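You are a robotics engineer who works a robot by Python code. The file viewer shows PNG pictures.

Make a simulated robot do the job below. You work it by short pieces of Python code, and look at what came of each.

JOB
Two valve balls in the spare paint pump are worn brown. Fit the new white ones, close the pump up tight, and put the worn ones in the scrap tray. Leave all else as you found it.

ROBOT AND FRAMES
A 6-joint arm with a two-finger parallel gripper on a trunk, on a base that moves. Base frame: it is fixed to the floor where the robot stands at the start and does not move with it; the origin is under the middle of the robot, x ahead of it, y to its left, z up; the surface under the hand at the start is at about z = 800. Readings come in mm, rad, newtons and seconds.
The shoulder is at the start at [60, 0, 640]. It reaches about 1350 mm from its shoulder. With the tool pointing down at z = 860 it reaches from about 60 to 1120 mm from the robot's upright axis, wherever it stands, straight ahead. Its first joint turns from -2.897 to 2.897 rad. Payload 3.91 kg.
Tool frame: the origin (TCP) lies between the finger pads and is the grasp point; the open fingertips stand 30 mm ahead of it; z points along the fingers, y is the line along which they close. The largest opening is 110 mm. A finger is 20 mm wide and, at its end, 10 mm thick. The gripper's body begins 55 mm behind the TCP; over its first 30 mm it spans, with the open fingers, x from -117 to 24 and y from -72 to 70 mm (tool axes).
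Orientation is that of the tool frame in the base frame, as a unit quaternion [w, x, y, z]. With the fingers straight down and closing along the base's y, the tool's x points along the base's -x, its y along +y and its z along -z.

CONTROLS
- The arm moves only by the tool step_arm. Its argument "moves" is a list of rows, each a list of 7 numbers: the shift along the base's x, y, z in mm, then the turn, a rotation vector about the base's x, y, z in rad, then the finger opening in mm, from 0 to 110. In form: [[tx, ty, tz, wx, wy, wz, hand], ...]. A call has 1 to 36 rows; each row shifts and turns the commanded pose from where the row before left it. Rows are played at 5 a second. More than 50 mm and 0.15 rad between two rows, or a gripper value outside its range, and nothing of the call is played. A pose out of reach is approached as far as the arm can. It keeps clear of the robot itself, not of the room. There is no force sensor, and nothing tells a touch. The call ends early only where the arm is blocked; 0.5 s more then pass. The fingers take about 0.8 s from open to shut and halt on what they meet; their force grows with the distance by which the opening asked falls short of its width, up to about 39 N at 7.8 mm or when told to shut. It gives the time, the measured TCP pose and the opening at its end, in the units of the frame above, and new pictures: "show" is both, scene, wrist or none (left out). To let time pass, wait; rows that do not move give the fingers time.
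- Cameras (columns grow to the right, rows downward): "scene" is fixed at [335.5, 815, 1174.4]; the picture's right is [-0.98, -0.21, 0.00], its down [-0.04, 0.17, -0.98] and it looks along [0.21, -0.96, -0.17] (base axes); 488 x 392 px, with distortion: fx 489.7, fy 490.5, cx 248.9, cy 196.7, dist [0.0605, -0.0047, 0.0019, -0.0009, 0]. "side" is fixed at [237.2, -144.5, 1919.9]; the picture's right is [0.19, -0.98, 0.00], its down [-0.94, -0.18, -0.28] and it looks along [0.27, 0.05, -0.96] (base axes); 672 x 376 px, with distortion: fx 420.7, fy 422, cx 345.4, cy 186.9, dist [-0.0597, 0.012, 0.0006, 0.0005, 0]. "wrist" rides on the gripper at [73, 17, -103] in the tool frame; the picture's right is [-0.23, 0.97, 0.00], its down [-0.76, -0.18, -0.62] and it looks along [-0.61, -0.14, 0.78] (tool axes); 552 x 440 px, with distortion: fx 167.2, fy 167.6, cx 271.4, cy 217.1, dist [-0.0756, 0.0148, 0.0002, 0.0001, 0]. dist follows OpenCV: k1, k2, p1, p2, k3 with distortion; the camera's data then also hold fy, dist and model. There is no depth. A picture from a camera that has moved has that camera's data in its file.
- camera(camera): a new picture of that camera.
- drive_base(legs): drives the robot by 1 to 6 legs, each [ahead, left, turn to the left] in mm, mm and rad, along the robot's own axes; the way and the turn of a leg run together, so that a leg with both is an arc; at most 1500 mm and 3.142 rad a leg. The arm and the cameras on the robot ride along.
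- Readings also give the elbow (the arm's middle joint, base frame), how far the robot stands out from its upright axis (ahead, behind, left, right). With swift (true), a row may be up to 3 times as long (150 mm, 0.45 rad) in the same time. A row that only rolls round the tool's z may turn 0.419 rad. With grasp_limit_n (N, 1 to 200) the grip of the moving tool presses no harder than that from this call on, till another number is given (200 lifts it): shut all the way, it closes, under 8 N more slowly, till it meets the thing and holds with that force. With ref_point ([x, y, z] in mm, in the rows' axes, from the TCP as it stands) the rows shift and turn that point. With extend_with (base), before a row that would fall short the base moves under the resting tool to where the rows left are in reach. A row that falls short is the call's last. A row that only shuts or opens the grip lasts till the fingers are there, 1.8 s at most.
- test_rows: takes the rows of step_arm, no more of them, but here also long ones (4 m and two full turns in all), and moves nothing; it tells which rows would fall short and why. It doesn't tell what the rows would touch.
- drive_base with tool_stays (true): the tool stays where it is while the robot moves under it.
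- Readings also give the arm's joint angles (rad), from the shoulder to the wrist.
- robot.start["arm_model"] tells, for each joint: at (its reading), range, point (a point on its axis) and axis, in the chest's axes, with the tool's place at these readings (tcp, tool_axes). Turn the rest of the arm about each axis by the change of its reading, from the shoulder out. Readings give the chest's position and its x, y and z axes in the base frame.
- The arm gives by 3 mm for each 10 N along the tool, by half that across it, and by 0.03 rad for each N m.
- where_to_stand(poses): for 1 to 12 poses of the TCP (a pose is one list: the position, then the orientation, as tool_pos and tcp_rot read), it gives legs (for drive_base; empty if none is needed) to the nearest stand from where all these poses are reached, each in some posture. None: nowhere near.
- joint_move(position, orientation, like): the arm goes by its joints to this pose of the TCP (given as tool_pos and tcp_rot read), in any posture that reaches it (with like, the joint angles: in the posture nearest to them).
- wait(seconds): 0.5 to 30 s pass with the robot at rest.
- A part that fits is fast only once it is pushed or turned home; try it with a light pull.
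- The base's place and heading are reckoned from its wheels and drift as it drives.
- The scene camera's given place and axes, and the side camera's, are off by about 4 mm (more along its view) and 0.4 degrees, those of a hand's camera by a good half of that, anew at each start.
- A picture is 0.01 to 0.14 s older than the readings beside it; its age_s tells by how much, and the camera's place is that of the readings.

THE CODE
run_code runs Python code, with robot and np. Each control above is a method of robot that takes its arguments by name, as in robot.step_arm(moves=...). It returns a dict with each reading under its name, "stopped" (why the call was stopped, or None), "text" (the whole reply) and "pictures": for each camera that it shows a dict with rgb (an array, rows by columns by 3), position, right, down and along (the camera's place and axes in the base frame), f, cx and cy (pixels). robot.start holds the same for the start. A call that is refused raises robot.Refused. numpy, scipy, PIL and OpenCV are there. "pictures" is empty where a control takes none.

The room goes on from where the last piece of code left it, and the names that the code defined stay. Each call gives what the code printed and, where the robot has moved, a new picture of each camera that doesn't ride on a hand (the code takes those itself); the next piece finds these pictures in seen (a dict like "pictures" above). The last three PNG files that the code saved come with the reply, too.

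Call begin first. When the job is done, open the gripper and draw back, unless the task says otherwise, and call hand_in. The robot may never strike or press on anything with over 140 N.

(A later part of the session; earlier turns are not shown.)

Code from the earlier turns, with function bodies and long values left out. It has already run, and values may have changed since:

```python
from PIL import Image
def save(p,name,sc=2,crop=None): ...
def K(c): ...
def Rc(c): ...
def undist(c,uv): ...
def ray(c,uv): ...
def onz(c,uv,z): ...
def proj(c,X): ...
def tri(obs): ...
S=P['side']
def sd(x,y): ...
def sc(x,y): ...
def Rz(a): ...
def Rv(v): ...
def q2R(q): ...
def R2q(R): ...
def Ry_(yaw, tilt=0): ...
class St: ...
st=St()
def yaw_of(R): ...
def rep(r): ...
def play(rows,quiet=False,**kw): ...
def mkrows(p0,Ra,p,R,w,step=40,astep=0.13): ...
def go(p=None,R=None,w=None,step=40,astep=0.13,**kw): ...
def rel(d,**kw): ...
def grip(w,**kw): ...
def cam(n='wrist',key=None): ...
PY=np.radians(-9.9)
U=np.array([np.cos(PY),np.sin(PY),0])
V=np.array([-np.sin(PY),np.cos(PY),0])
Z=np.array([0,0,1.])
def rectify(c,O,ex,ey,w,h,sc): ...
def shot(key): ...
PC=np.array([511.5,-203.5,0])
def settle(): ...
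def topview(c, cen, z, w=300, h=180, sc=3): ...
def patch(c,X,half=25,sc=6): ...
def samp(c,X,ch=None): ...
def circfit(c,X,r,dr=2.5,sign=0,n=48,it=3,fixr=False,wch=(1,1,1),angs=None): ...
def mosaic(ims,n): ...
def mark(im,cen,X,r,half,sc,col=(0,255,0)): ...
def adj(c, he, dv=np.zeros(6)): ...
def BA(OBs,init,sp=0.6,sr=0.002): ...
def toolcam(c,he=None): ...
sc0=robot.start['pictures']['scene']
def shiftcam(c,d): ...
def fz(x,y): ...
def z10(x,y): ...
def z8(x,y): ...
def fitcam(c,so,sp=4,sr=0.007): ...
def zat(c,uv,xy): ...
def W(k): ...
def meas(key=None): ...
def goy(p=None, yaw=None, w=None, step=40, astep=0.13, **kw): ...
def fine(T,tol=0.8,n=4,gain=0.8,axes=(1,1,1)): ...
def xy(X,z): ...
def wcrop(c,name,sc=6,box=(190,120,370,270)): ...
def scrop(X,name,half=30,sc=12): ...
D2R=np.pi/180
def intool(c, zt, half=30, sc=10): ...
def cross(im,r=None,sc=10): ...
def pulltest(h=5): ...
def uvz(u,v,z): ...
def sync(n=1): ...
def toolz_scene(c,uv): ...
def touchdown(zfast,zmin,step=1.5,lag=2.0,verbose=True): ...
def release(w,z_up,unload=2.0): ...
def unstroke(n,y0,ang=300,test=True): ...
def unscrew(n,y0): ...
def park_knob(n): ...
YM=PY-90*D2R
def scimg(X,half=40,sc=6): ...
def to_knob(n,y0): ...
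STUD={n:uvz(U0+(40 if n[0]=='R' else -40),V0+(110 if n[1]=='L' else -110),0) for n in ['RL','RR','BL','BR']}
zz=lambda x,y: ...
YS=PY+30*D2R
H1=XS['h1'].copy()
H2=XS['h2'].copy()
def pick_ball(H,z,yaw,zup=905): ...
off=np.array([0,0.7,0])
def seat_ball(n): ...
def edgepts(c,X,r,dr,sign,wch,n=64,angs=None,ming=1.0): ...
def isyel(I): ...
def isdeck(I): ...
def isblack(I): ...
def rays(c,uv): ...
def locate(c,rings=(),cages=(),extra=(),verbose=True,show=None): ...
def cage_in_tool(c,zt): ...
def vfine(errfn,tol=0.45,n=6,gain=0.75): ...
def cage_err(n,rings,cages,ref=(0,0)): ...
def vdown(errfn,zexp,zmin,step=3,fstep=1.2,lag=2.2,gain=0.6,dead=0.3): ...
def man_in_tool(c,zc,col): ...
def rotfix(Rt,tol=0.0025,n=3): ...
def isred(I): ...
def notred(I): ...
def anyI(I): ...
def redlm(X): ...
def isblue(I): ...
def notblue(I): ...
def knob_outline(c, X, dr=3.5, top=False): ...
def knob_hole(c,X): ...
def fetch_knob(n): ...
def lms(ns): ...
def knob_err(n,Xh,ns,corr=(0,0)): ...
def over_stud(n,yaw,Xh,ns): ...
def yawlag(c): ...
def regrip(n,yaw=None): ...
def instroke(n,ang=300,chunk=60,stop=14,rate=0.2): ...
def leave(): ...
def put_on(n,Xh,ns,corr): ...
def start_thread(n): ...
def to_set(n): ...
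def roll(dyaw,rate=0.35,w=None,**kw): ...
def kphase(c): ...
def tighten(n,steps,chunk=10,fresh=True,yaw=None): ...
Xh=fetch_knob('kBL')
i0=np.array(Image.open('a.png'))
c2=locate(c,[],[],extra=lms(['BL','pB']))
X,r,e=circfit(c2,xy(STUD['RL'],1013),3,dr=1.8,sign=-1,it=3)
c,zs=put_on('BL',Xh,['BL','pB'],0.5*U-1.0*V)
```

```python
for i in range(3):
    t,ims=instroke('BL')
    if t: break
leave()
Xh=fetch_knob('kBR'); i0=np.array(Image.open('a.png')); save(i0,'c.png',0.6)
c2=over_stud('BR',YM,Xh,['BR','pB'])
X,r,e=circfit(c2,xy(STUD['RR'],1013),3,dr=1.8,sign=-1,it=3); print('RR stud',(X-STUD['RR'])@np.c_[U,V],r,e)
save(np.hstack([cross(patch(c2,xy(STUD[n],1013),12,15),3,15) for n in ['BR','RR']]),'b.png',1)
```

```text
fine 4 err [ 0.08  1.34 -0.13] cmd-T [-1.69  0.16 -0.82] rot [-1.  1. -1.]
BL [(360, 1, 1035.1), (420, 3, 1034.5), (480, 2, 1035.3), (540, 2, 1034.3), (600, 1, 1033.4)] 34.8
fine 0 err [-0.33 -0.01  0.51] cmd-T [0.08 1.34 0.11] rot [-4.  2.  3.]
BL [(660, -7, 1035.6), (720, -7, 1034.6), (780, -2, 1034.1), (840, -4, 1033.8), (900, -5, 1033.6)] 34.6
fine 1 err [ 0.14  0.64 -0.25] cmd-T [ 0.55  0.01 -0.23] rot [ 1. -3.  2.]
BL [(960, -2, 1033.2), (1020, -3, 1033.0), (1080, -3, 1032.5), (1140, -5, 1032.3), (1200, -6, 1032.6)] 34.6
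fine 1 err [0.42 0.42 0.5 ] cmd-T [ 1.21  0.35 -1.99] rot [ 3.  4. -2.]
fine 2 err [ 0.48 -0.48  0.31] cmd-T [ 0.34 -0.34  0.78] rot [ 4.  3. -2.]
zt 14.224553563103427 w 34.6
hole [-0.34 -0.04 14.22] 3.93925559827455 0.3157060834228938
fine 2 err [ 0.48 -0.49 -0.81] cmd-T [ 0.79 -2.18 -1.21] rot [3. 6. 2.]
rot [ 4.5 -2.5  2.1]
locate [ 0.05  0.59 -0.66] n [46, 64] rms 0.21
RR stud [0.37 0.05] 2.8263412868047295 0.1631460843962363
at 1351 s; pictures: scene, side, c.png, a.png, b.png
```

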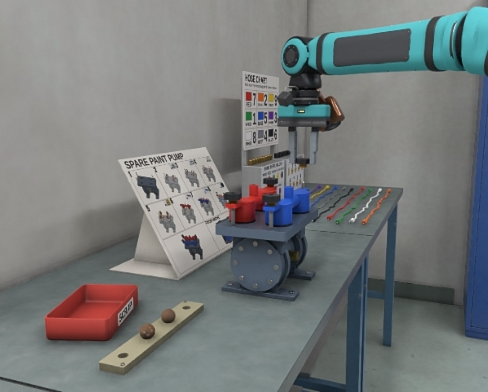

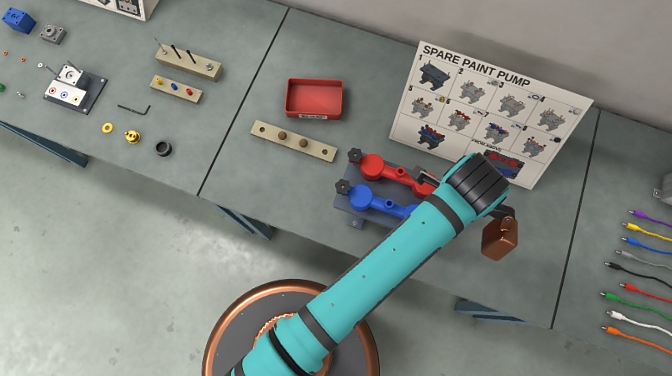

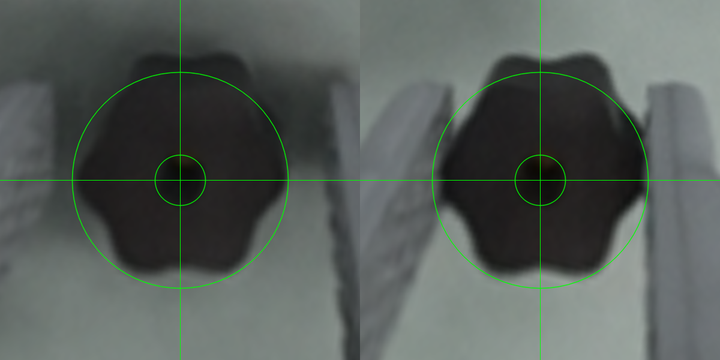

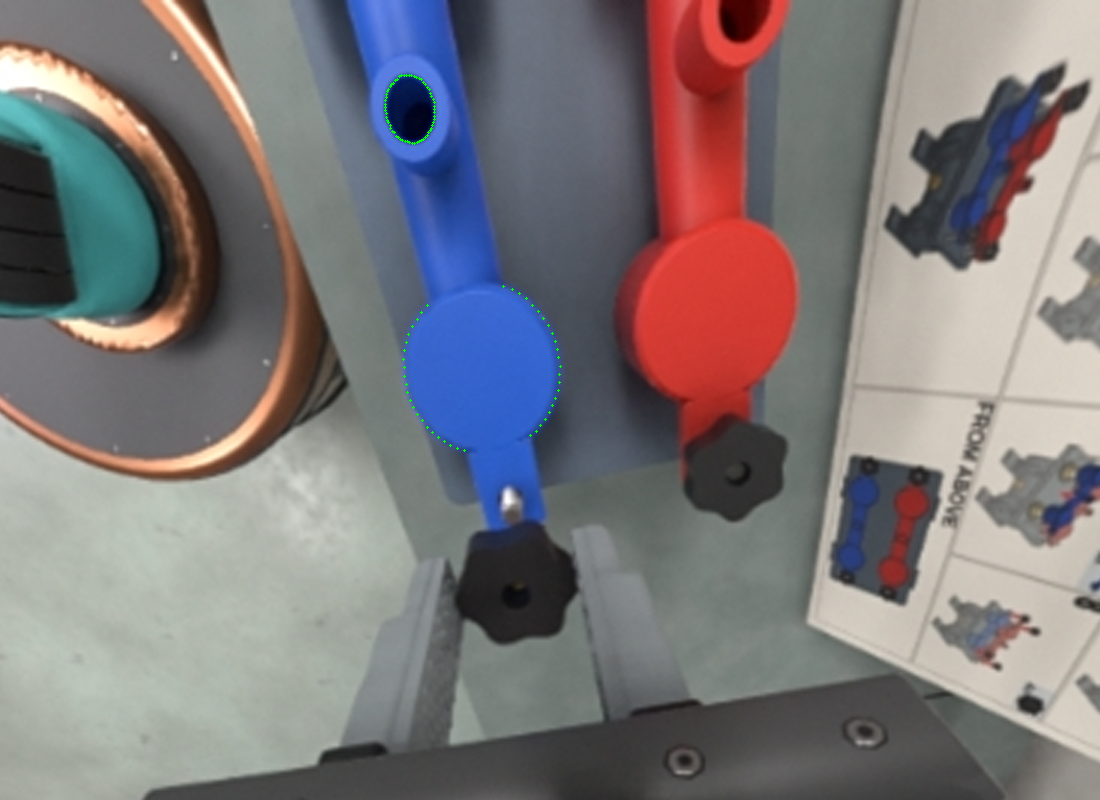

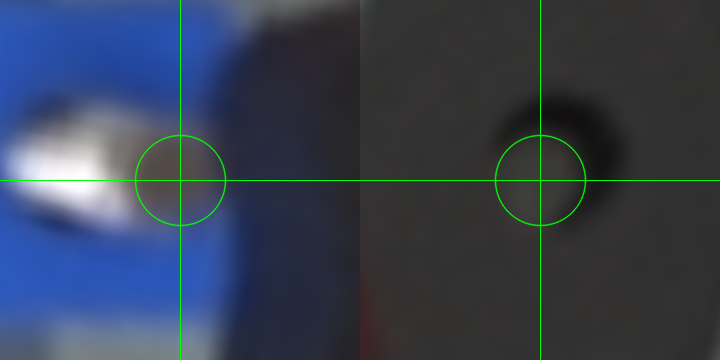

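```python
c,zs=put_on('BR',Xh,['BR','pB'],0.3*U+0.7*V)
if c['tp'][2]<zs+4: print(start_thread('BR'))
else: scrop(xy(STUD['BR'],1015),'b.png',30,10)
```

```text
vfine 2 err [0.14 0.06] tcp z 1052.7
[   0.29    0.46 1052.67]
z 1051.1 lag -0.1 [0.55 0.99]
z 1049.9 lag 0.2 [ 0.64 -0.1 ]
z 1047.9 lag -0.3 [ 0.19 -0.07]
z 1046.6 lag -0.0 [ 0.02 -0.5 ]
z 1045.6 lag 0.5 [-0.21  0.26]
   (on stud) [-0.3  -0.49] z 1043.3 lag -0.5 [-0. -0.]
   (on stud) [-0.44 -0.42] z 1042.4 lag 0.4 [-0. -0.]
   (on stud) [ 0.27 -0.3 ] z 1040.8 lag 0.1 [ 0. -0.]
   (on stud) [ 0.08 -0.18] z 1039.4 lag 0.1 [ 0. -0.]
   (on stud) [-0.14  0.1 ] z 1037.6 lag -0.5 [-0.  0.]
   (on stud) [-0.11  0.12] z 1037.6 lag 0.7 [-0.  0.]
   (on stud) [-0.13  0.14] z 1037.6 lag 1.9 [-0.  0.]
   (on stud) [-0.13  0.13] z 1037.5 lag 3.1 [-0.  0.]
after back-turn [  -0.64   -0.06 1035.23] 1038.1245535631035
[   0.28    0.6  1035.73] [3. 4. 6.] 34.5 1036.9
[  -0.     -0.49 1035.32] [ 6. -0.  2.] 34.5 1036.7
[   0.7    -0.84 1035.29] [ 2. -3.  1.] 34.5 1036.5
[   0.14   -0.87 1034.59] [-3. -2. -8.] 34.5 1036.2
[   0.11   -0.46 1034.17] [-4.  2.  0.] 34.5 1036.0
pull 1034.1690736381904 0.014978184082565349
True
at 1383 s; pictures: scene, side, a.png, b.png
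```

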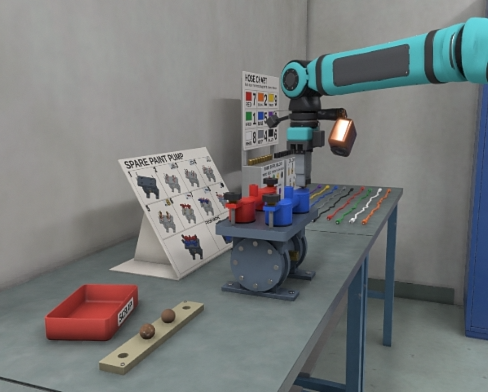

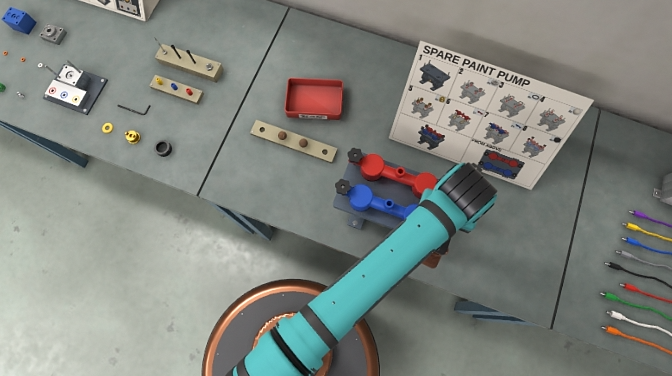

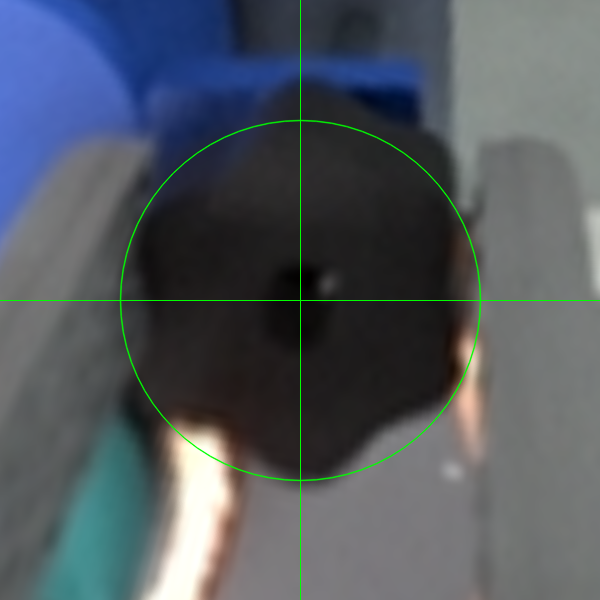

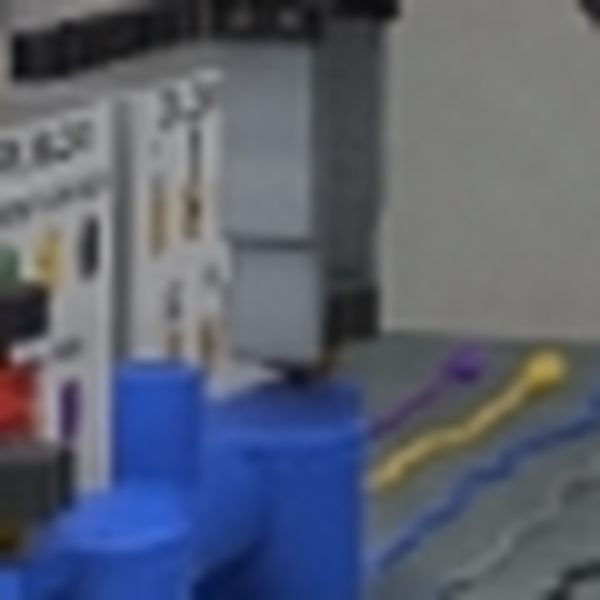

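```python
al=[]
for i in range(3):
    t,ims=instroke('BR')
    if t: break
if not t: t,ims=instroke('BR',ang=180,chunk=30,stop=10,rate=0.13)
al+=ims
leave(); to_set('BL')
t,ims=instroke('BL',ang=300,chunk=30,stop=10,rate=0.13); al+=ims
save(mosaic(al,6),'a.png',1)
```

```text
fine 4 err [-0.83 -0.15 -0.89] cmd-T [-0.46  0.55  1.68] rot [-5.  1. -0.]
BR [(360, -2, 1035.4), (420, 3, 1034.4), (480, 2, 1034.9), (540, 1, 1034.4), (600, 4, 1033.8)] 34.9
fine 4 err [-0.07 -0.63 -0.05] cmd-T [-0.71 -0.87 -0.34] rot [-5.  6.  4.]
BR [(660, -1, 1034.3), (720, -5, 1034.0), (780, -7, 1033.2), (840, -3, 1033.4), (900, -7, 1033.8)] 34.7
fine 4 err [ 0.28 -0.69 -0.71] cmd-T [-0.11 -0.01 -0.68] rot [-3.  2.  2.]
BR [(960, -4, 1032.8), (1020, 1, 1032.4), (1080, -2, 1032.3), (1140, -4, 1031.7), (1200, -5, 1032.3)] 34.8
fine 4 err [-0.91  1.34  0.1 ] cmd-T [-0.21 -0.21 -1.93] rot [-1.  3. -0.]
BR [(1230, 4, 1032.0), (1260, 1, 1032.7), (1290, 0, 1031.8), (1320, 2, 1031.6), (1350, -1, 1030.8), (1380, 2, 1031.4)] 34.3
fine 2 err [ 0.74 -0.88 -0.64] cmd-T [-1.1  -3.57 -0.03] rot [-7.  1. -1.]
fine 2 err [ 0.6  -0.36  0.21] cmd-T [-0.31 -0.05  1.21] rot [-9.  3. -3.]
BL [(1230, 4, 1032.5), (1260, 4, 1032.3), (1290, 6, 1032.3), (1320, 2, 1032.2), (1350, 5, 1032.2), (1380, 2, 1032.5), (1410, 4, 1032.1), (1440, 7, 1031.5), (1470, 6, 1031.3), (1500, 11, 1032.0)] 34.7
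at 1484 s; pictures: scene, side, a.png
```

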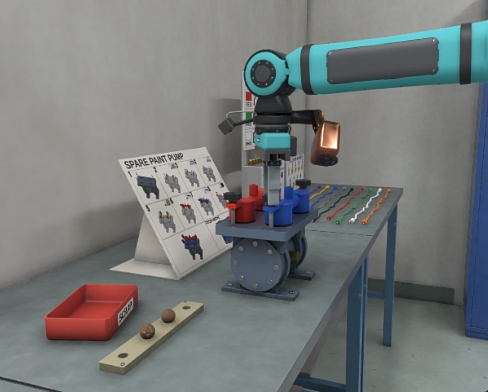

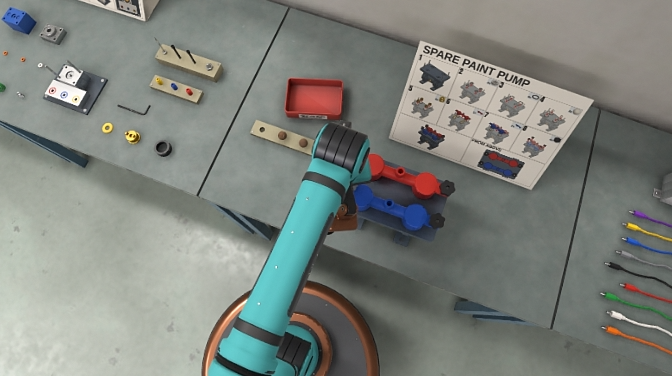

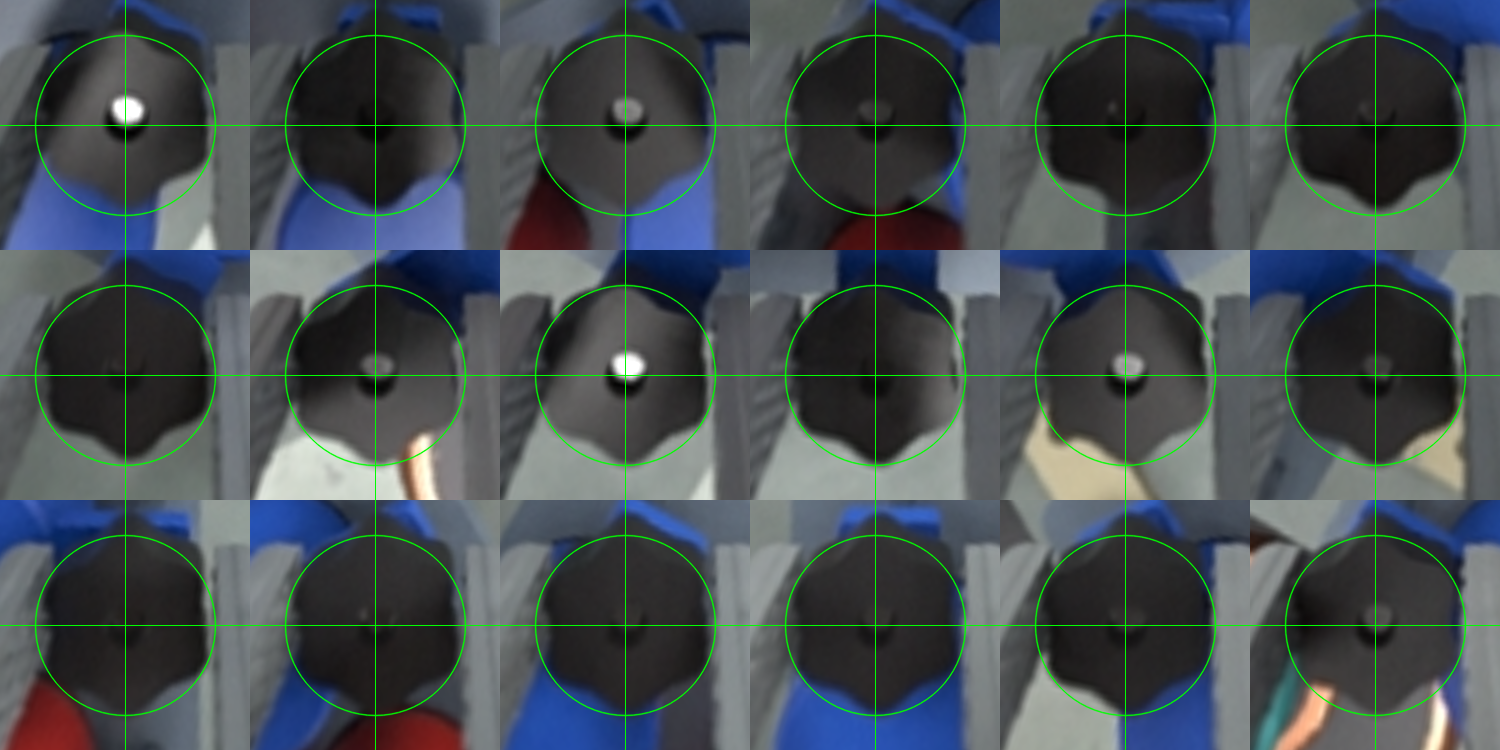

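```python
ims,ok=tighten('BL',22,yaw=PY+135*D2R); save(mosaic(ims,6),'a.png',1)
leave(); to_set('BR')
ims,ok2=tighten('BR',22,yaw=PY+105*D2R); save(mosaic(ims,6),'b.png',1); print(ok,ok2)
```

```text
fine 0 err [ 0.52 -0.18  0.08] cmd-T [ 0.6  -0.36  0.44] rot [-7.  5.  2.]
start phase -19.0 lag 4 w 34.1
  phase -19 slip 0 knob turned 10 lag 11 w 34.1 z 1031.4
  phase -19 slip 0 knob turned 20 lag 14 w 34.1 z 1031.8
  phase -20 slip 1 knob turned 29 lag 13 w 34.3 z 1030.7
  phase -19 slip -1 knob turned 40 lag 13 w 34.3 z 1032.0
  phase -20 slip 1 knob turned 49 lag 14 w 34.4 z 1031.1
  phase -20 slip 0 knob turned 59 lag 12 w 34.4 z 1031.3
  phase -20 slip 0 knob turned 69 lag 15 w 34.4 z 1031.3
  phase -22 slip 2 knob turned 77 lag 28 w 34.2 z 1031.7
  phase 28 slip 10 knob turned 77 lag 19 w 34.5 z 1031.0
  phase 18 slip 10 knob turned 77 lag 11 w 34.0 z 1031.4
  phase 9 slip 9 knob turned 78 lag 21 w 34.4 z 1031.8
stuck
fine 1 err [0.06 0.86 1.16] cmd-T [-0.87  1.05  2.29] rot [-4.  9.  4.]
fine 4 err [ 1.21 -0.55 -0.38] cmd-T [ 1.09 -0.37 -1.55] rot [-4.  1.  3.]
start phase -20.0 lag 3 w 34.0
  phase -19 slip -1 knob turned 11 lag 11 w 34.0 z 1031.6
  phase -19 slip 0 knob turned 21 lag 6 w 34.0 z 1030.9
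  phase -19 slip 0 knob turned 31 lag 10 w 34.0 z 1031.0
  phase -18 slip -1 knob turned 42 lag 4 w 34.0 z 1030.9
  phase -19 slip 1 knob turned 51 lag 9 w 34.0 z 1031.4
  phase -17 slip -2 knob turned 63 lag 12 w 34.0 z 1031.3
  phase -21 slip 4 knob turned 69 lag 12 w 34.0 z 1031.3
  phase -20 slip -1 knob turned 80 lag 11 w 34.0 z 1030.8
  phase -20 slip 0 knob turned 90 lag 18 w 34.0 z 1031.1
  phase -20 slip 0 knob turned 100 lag 15 w 34.0 z 1031.3
  phase -19 slip -1 knob turned 111 lag 14 w 34.0 z 1031.5
  phase -20 slip 1 knob turned 120 lag 19 w 34.0 z 1030.6
  phase -20 slip 0 knob turned 130 lag 18 w 34.0 z 1030.4
  phase -19 slip -1 knob turned 141 lag 15 w 34.0 z 1031.1
  phase -19 slip 0 knob turned 151 lag 14 w 34.0 z 1031.1
  phase -20 slip 1 knob turned 160 lag 21 w 34.0 z 1030.7
  phase -27 slip 7 knob turned 163 lag 24 w 34.9 z 1030.9
  phase 22 slip 11 knob turned 162 lag 15 w 34.6 z 1031.9
  phase 14 slip 8 knob turned 164 lag 29 w 33.9 z 1032.6
  phase 3 slip 11 knob turned 163 lag 26 w 34.7 z 1033.4
stuck
True True
at 1536 s; pictures: scene, side, a.png, b.png
```

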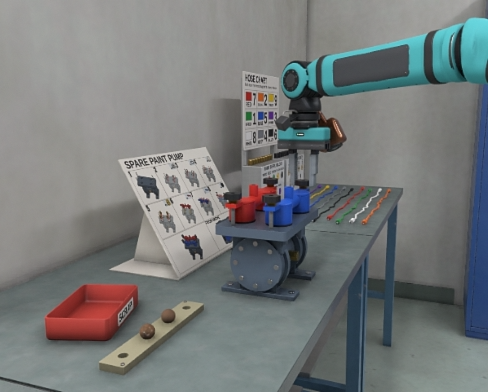

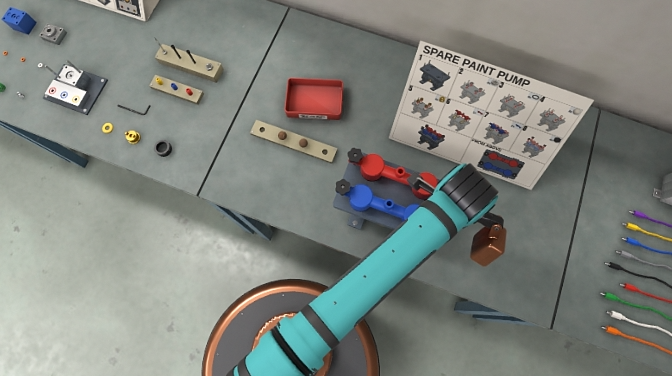

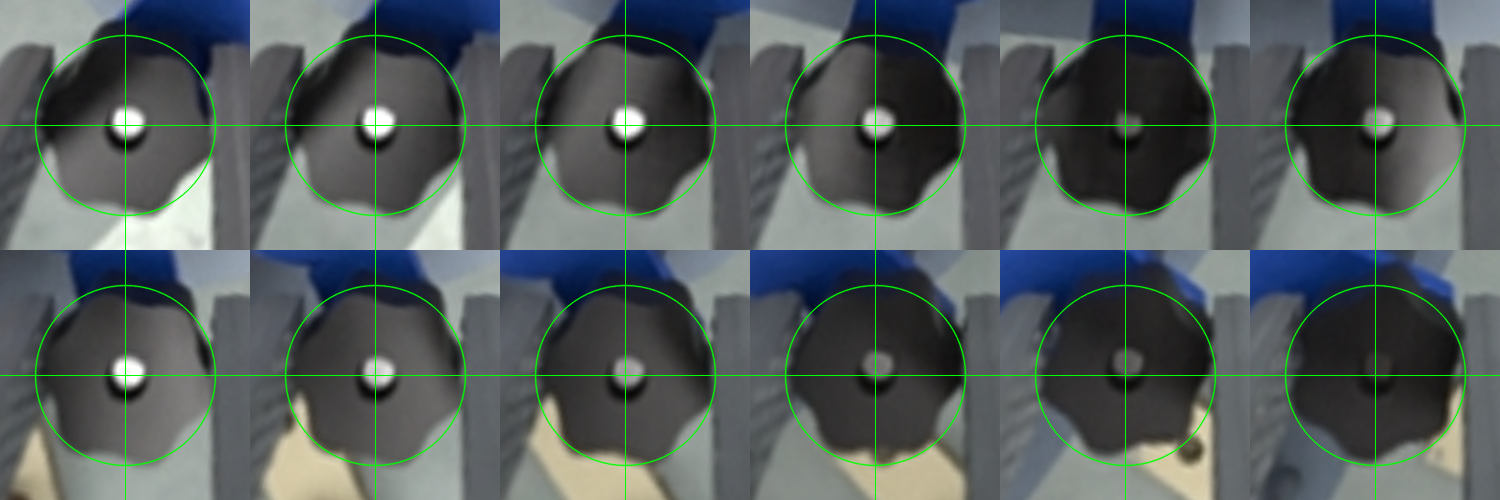

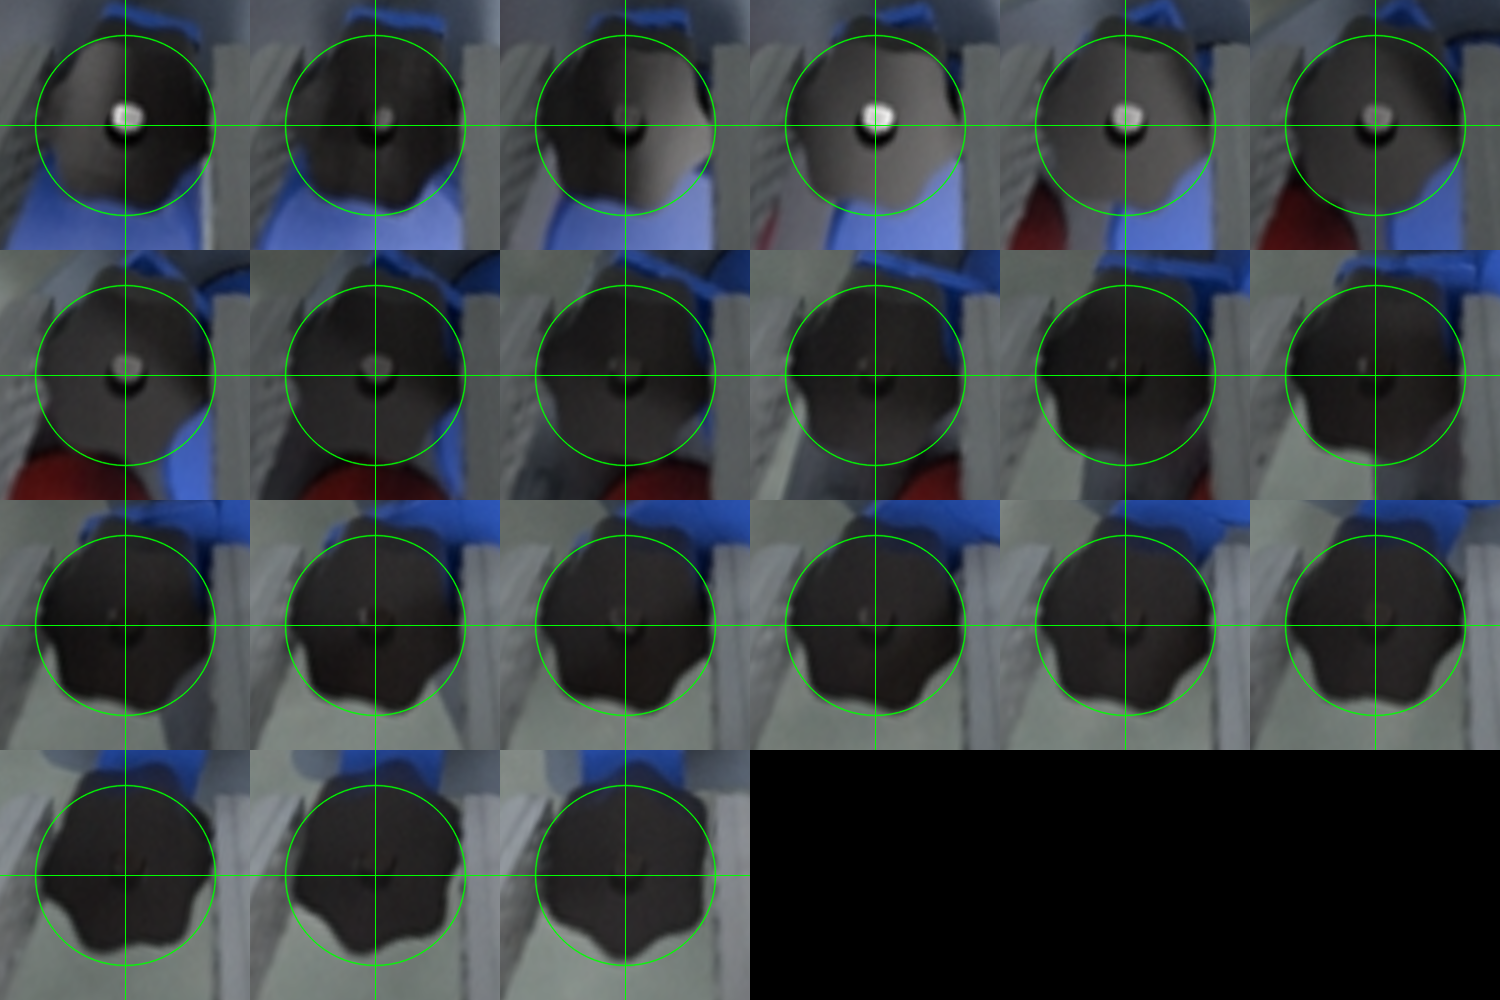

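```python
def flat_yaw(n):
    settle(); c=meas(); p=kphase(c); d=((15-p)+15)%30-15   # yaw change that puts the pads on the flats
    return st.yaw+d*D2R-30*D2R
for n in ['BL','RR']:
    leave(); to_set(n); y=flat_yaw(n)
    ims,ok=tighten(n,10,yaw=y); print(n,ok)
leave()
goy(PC+30*U+1100*Z,PY,110,quiet=True); settle(); c=meas('end_v1')
save(np.vstack([topview(W('v1'),PC,1017,sc=3.5),topview(c,PC,1017,sc=3.5)]),'a.png',1)
goy(uvz(88,300,1100),YS,42,quiet=True); settle()
s=cam('scene'); box=(205,165,325,245)
a=np.array(Image.fromarray(sc0['rgb']).crop(box).resize((840,560),Image.LANCZOS)); b=np.array(Image.fromarray(s['rgb']).crop(box).resize((840,560),Image.LANCZOS))
save(np.vstack([a,b,np.clip(128+2*(b.astype(int)-a),0,255)]),'b.png',1)
```

```text
fine 2 err [ 0.91 -0.41 -0.52] cmd-T [-0.95 -0.43 -0.81] rot [-5.  5. -0.]
fine 3 err [-0.49 -0.59 -0.05] cmd-T [-1.42  0.42 -0.24] rot [-2.  2. -2.]
start phase -16.0 lag -2 w 33.9
  phase -24 slip 8 knob turned 2 lag 17 w 34.6 z 1031.3
  phase 23 slip 13 knob turned -1 lag 7 w 34.9 z 1030.8
  phase 15 slip 8 knob turned 1 lag 20 w 34.1 z 1030.7
stuck
BL True
fine 2 err [ 1.09 -1.42 -0.94] cmd-T [ 2.52 -2.13 -1.89] rot [-2.  4.  2.]
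fine 1 err [0.6  0.1  0.67] cmd-T [-1.27  0.66  0.51] rot [-3.  8.  0.]
start phase -13.0 lag -5 w 34.1
  phase -22 slip 9 knob turned 1 lag 16 w 34.4 z 1031.2
  phase 28 slip 10 knob turned 1 lag 10 w 34.9 z 1030.9
  phase 17 slip 11 knob turned 0 lag 6 w 34.0 z 1031.4
stuck
RR True
at 1584 s; pictures: scene, side, a.png, b.png
```

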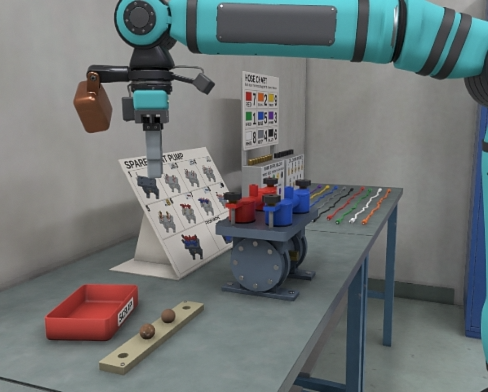

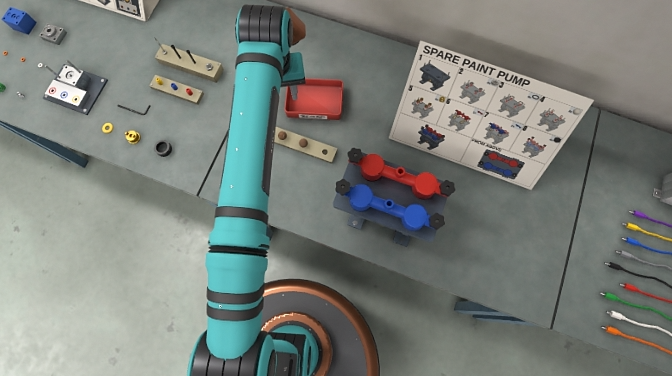

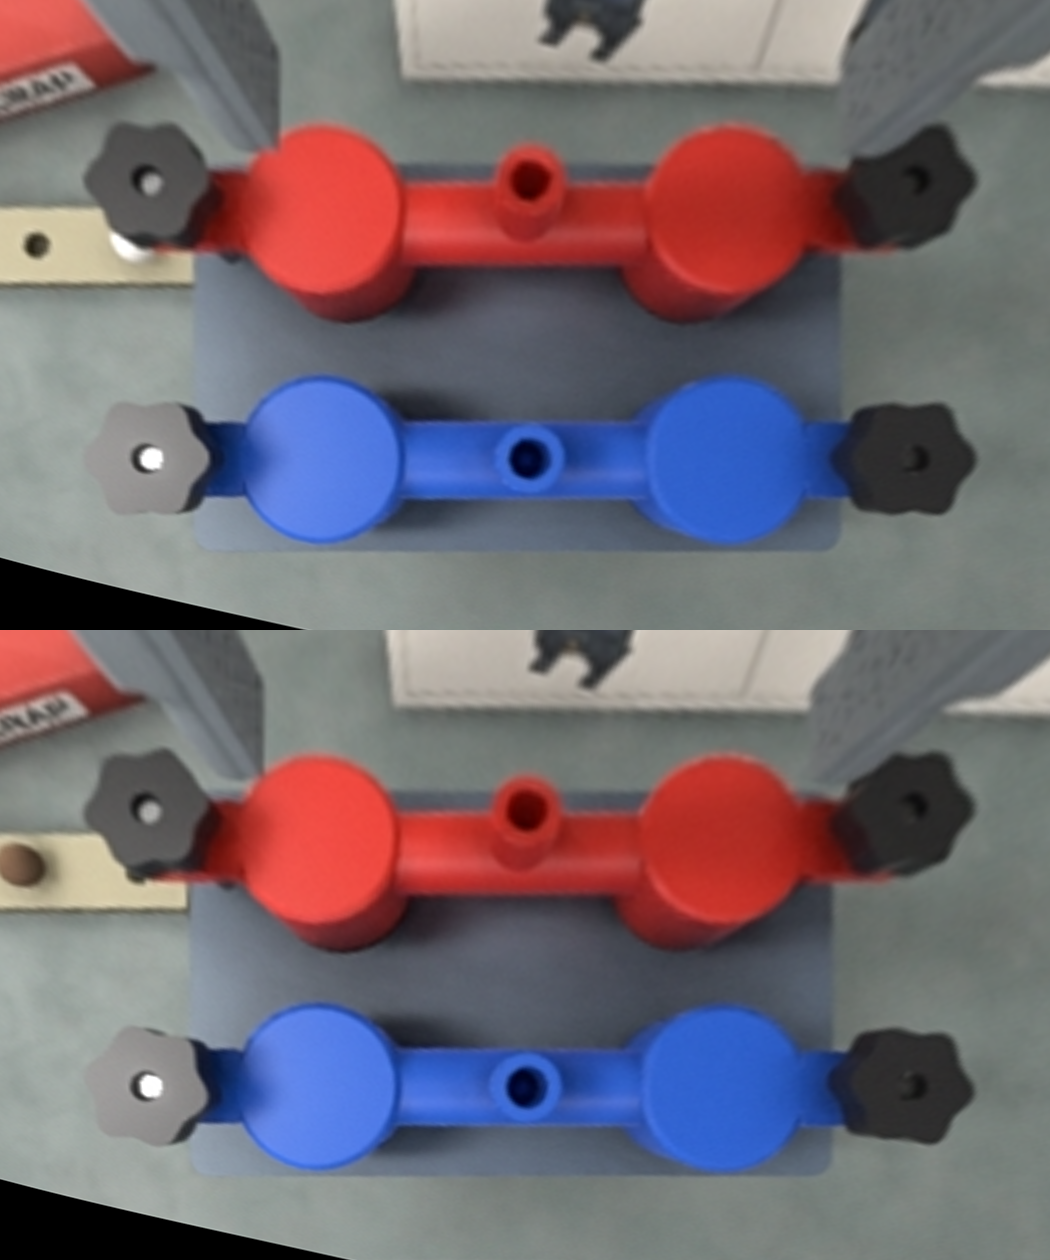

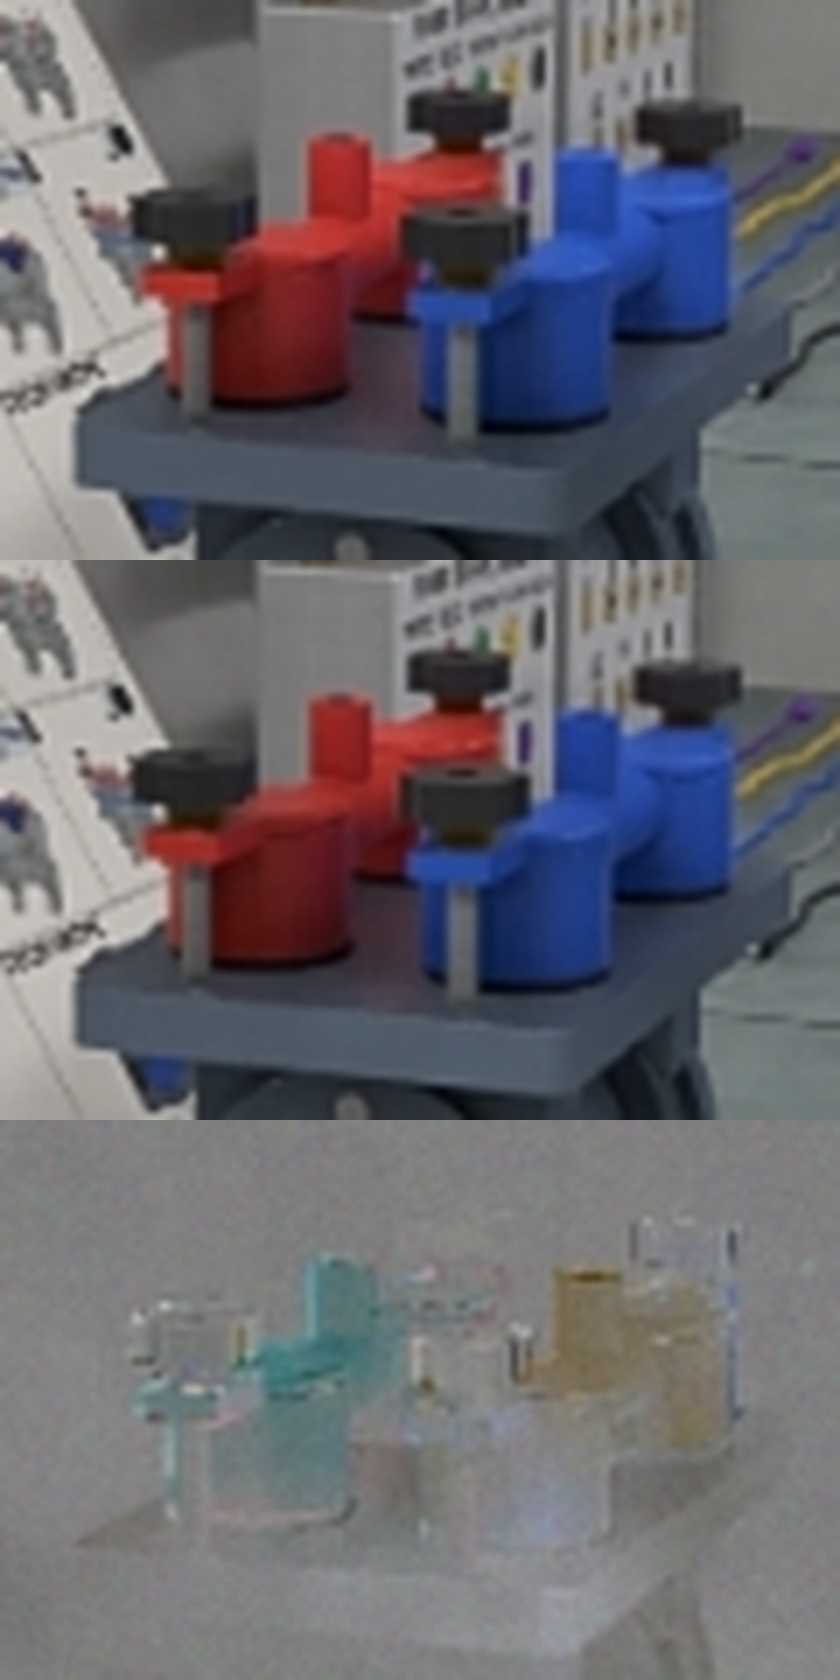

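```python
TRC=np.array([783.8,48.3,0]); TY=8.3*D2R; TV=np.array([-np.sin(TY),np.cos(TY),0])
c=pick_ball(H1+off,847.5,YS,zup=920); assert st.last['width']>20
T=TRC+32*TV
goy(xy(T,920),TY,quiet=True); c=fine(xy(T,915),tol=1.5,n=2); sync(); c=meas(); save(c,'b.png',2)
save(cross(rectify(c,xy(TRC,842)+100*TV+100*np.cross(TV,Z),-TV,-np.cross(TV,Z),200,200,4)),'c.png',1)
```

```text
fine 2 err [0.2  0.32 0.83] cmd-T [ 0.07 -1.89  3.01] rot [ 6.  9. -8.]
fine 3 err [0.58 0.72 0.82] cmd-T [-0.17  0.57  1.6 ] rot [ 5. 10. -0.]
grasp [-0.23  0.94  1.5 ] 23.6
23.6
fine 1 err [ 0.03 -0.42  1.32] cmd-T [-1.74  1.03  0.62] rot [2. 4. 5.]
at 1596 s; pictures: scene, side, a.png, b.png, c.png
```

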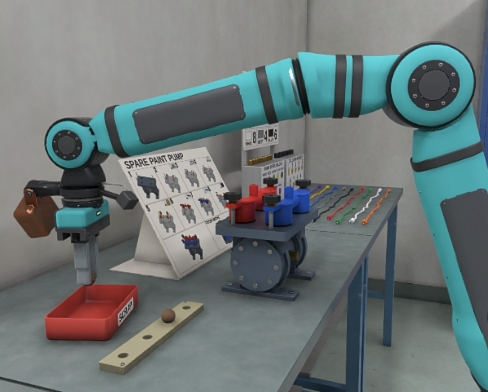

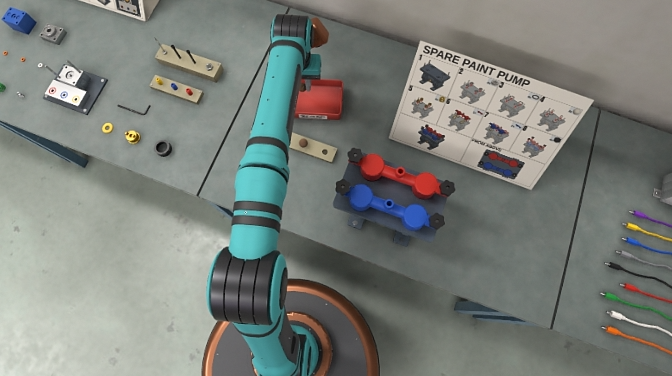

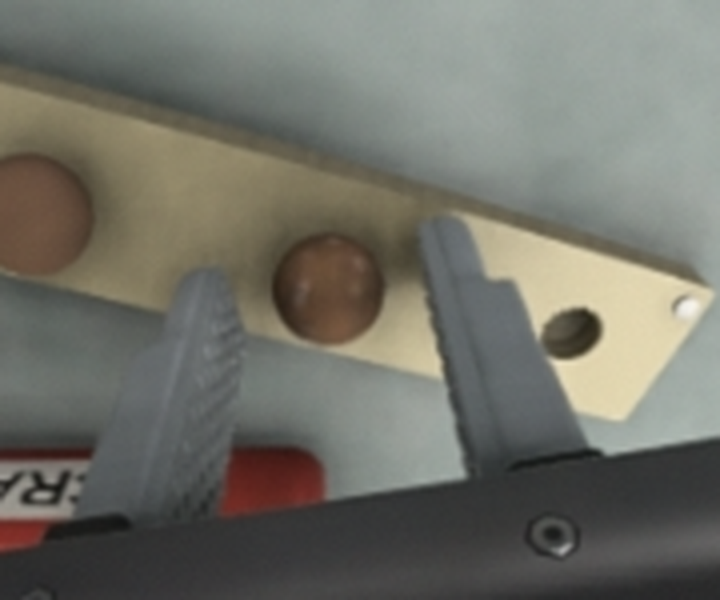

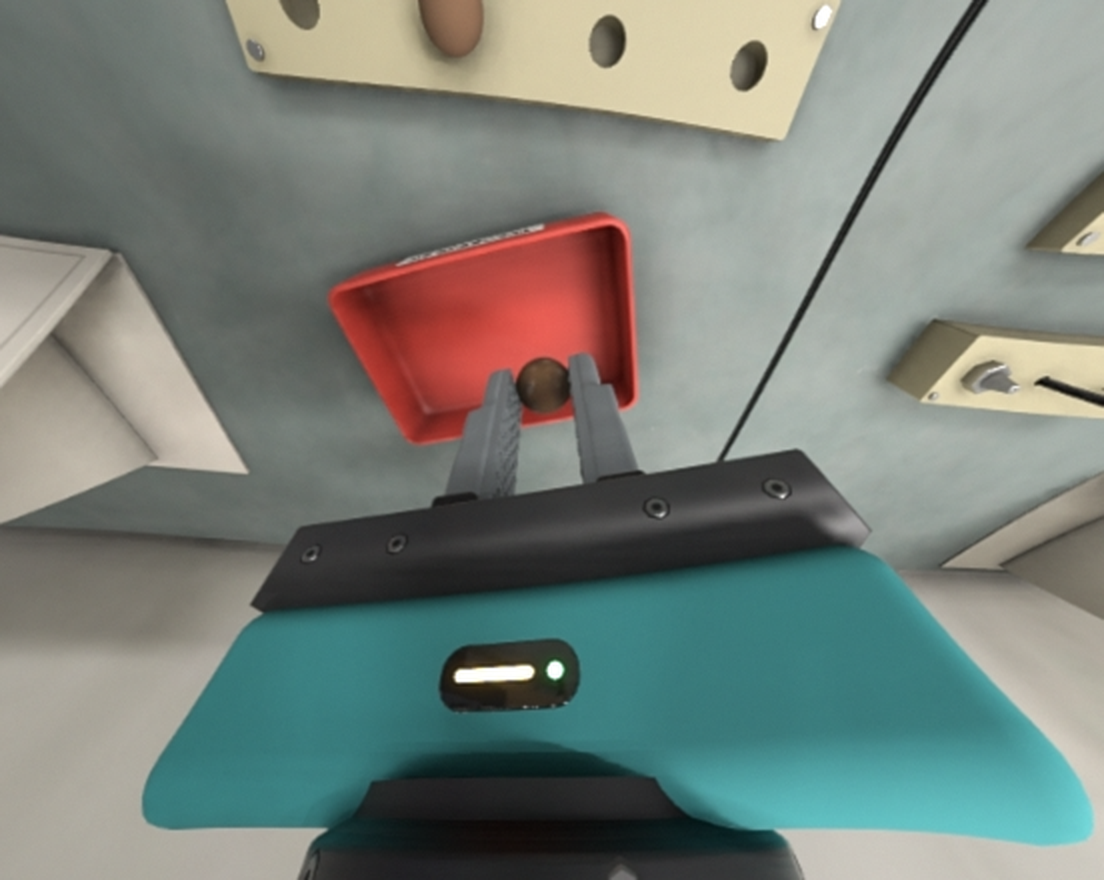

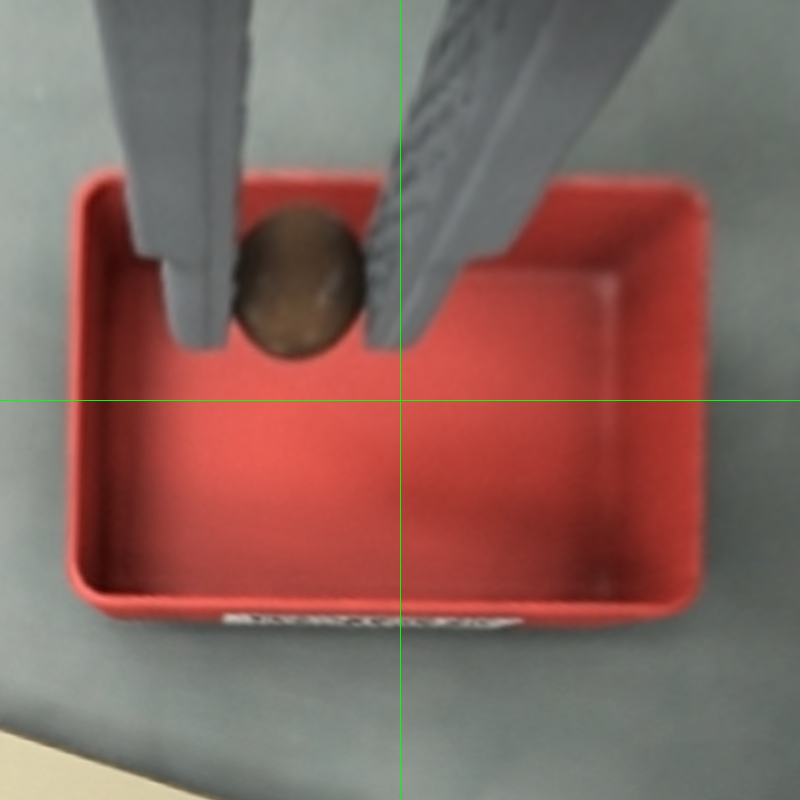

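```python
goy(xy(T,856),step=15,quiet=True); c=touchdown(848,836,lag=2.0); release(34,920,unload=1.5)
c=pick_ball(H2+off,847.5,YS,zup=920); assert st.last['width']>20
T=TRC-28*TV
goy(xy(T,920),TY,quiet=True); c=fine(xy(T,915),tol=1.5,n=2); sync(); c=meas(); save(c,'b.png',2)
```

```text
touch [(846.5, 843.8), (845.0, 843.3), (843.5, 843.1), (842.0, 843.0)]
fine 1 err [0.29 0.32 0.15] cmd-T [0.25 0.51 1.01] rot [ 1.  6. -2.]
fine 2 err [0.37 0.85 0.  ] cmd-T [ 2.18 -1.26  0.46] rot [ 1.  5. -2.]
grasp [ 0.24  0.48 -0.52] 23.6
23.6
fine 1 err [0.18 0.2  0.46] cmd-T [ 0.24  0.15 -1.21] rot [7. 2. 4.]
at 1618 s; pictures: scene, side, a.png, b.png
```

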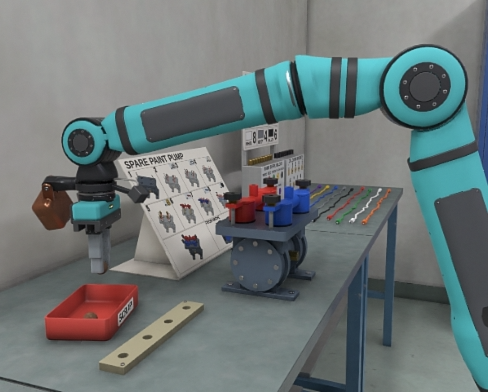

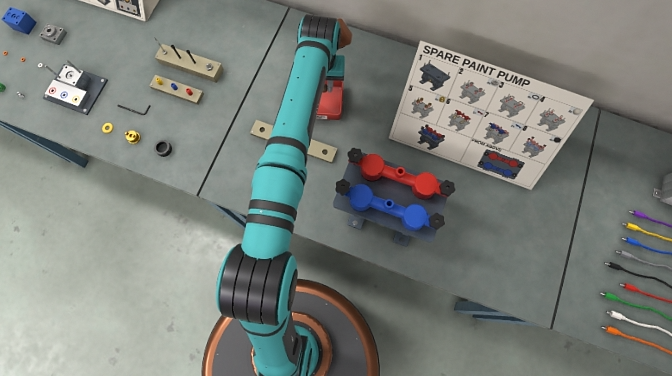

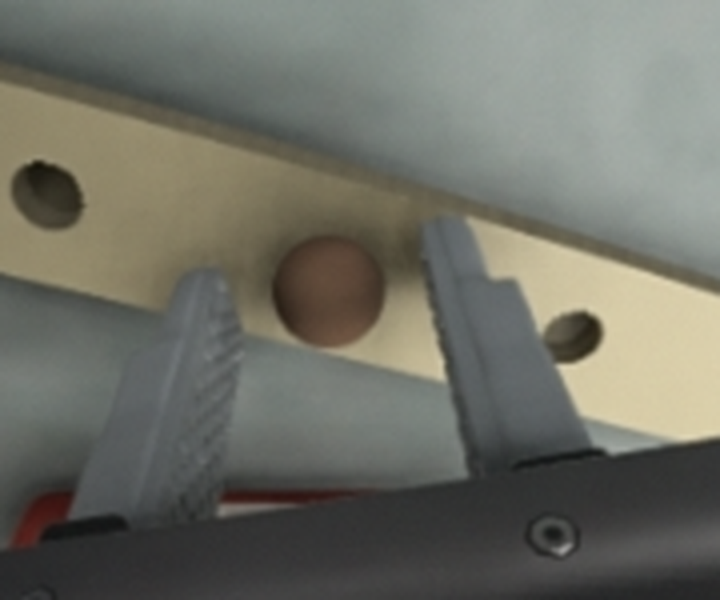

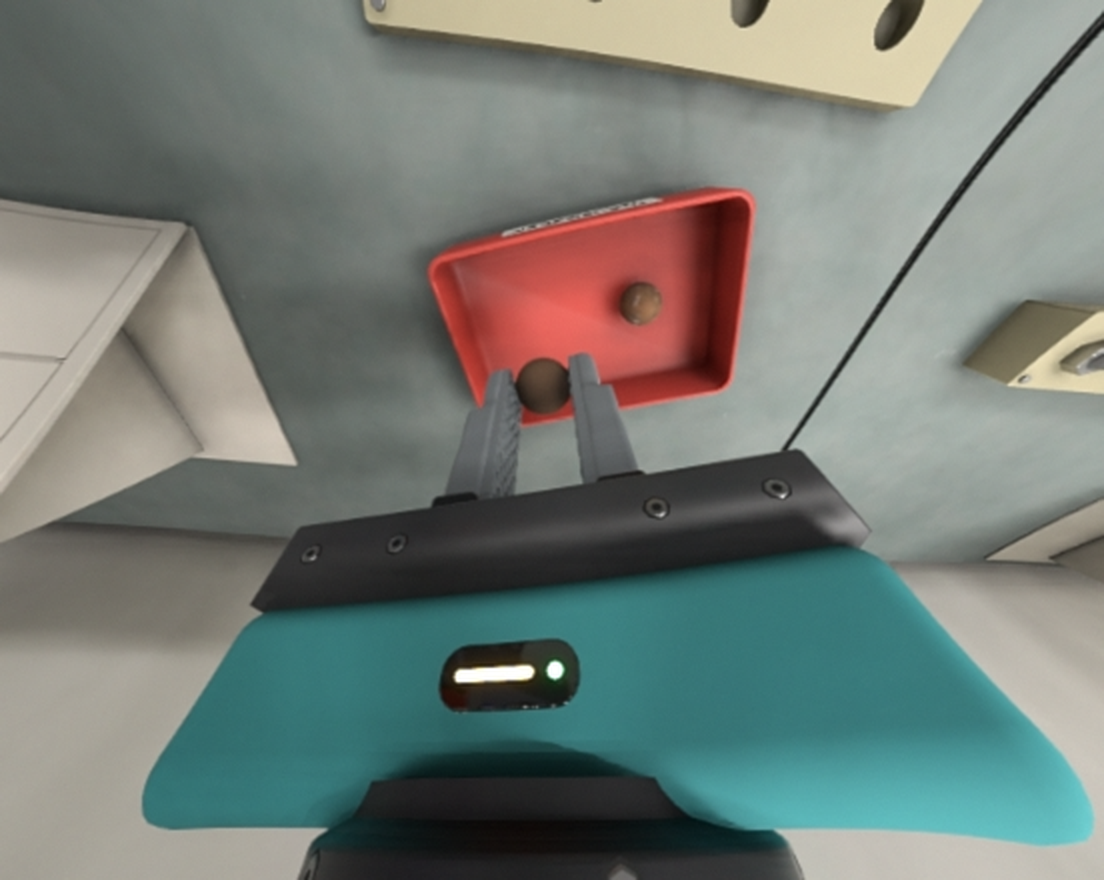

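```python
goy(xy(T,856),step=15,quiet=True); c=touchdown(848,836,lag=2.0); release(34,930,unload=1.5); c=meas(); save(c,'a.png',2)
goy(xy(st.p,1150),quiet=True); goy([628.3,311.1,1246.7],0.0,110,grasp_limit_n=200); robot.wait(seconds=3)
s=cam('side'); s2=cam('scene')
d1=np.abs(s['rgb'].astype(int)-S['rgb']).clip(0,85)*3
save(np.vstack([s['rgb'],d1]),'b.png',2)
save(np.hstack([s2['rgb'],np.abs(s2['rgb'].astype(int)-sc0['rgb']).clip(0,85)*3]),'c.png',1.6)
```

```text
touch [(846.5, 843.7), (845.0, 842.5), (843.5, 842.2), (842.0, 842.1)]
t 1632.4 pos [630.4, 310.2, 1242.1] err [ 2.1 -0.9 -4.6] rerr [8. 2. 6.] yaw 0.006 w 109.6 q [-0.499, 0.173, 0.0, 1.042, 0.009, 1.925, 0.497]
at 1635 s; pictures: scene, side, a.png, b.png, c.png
```

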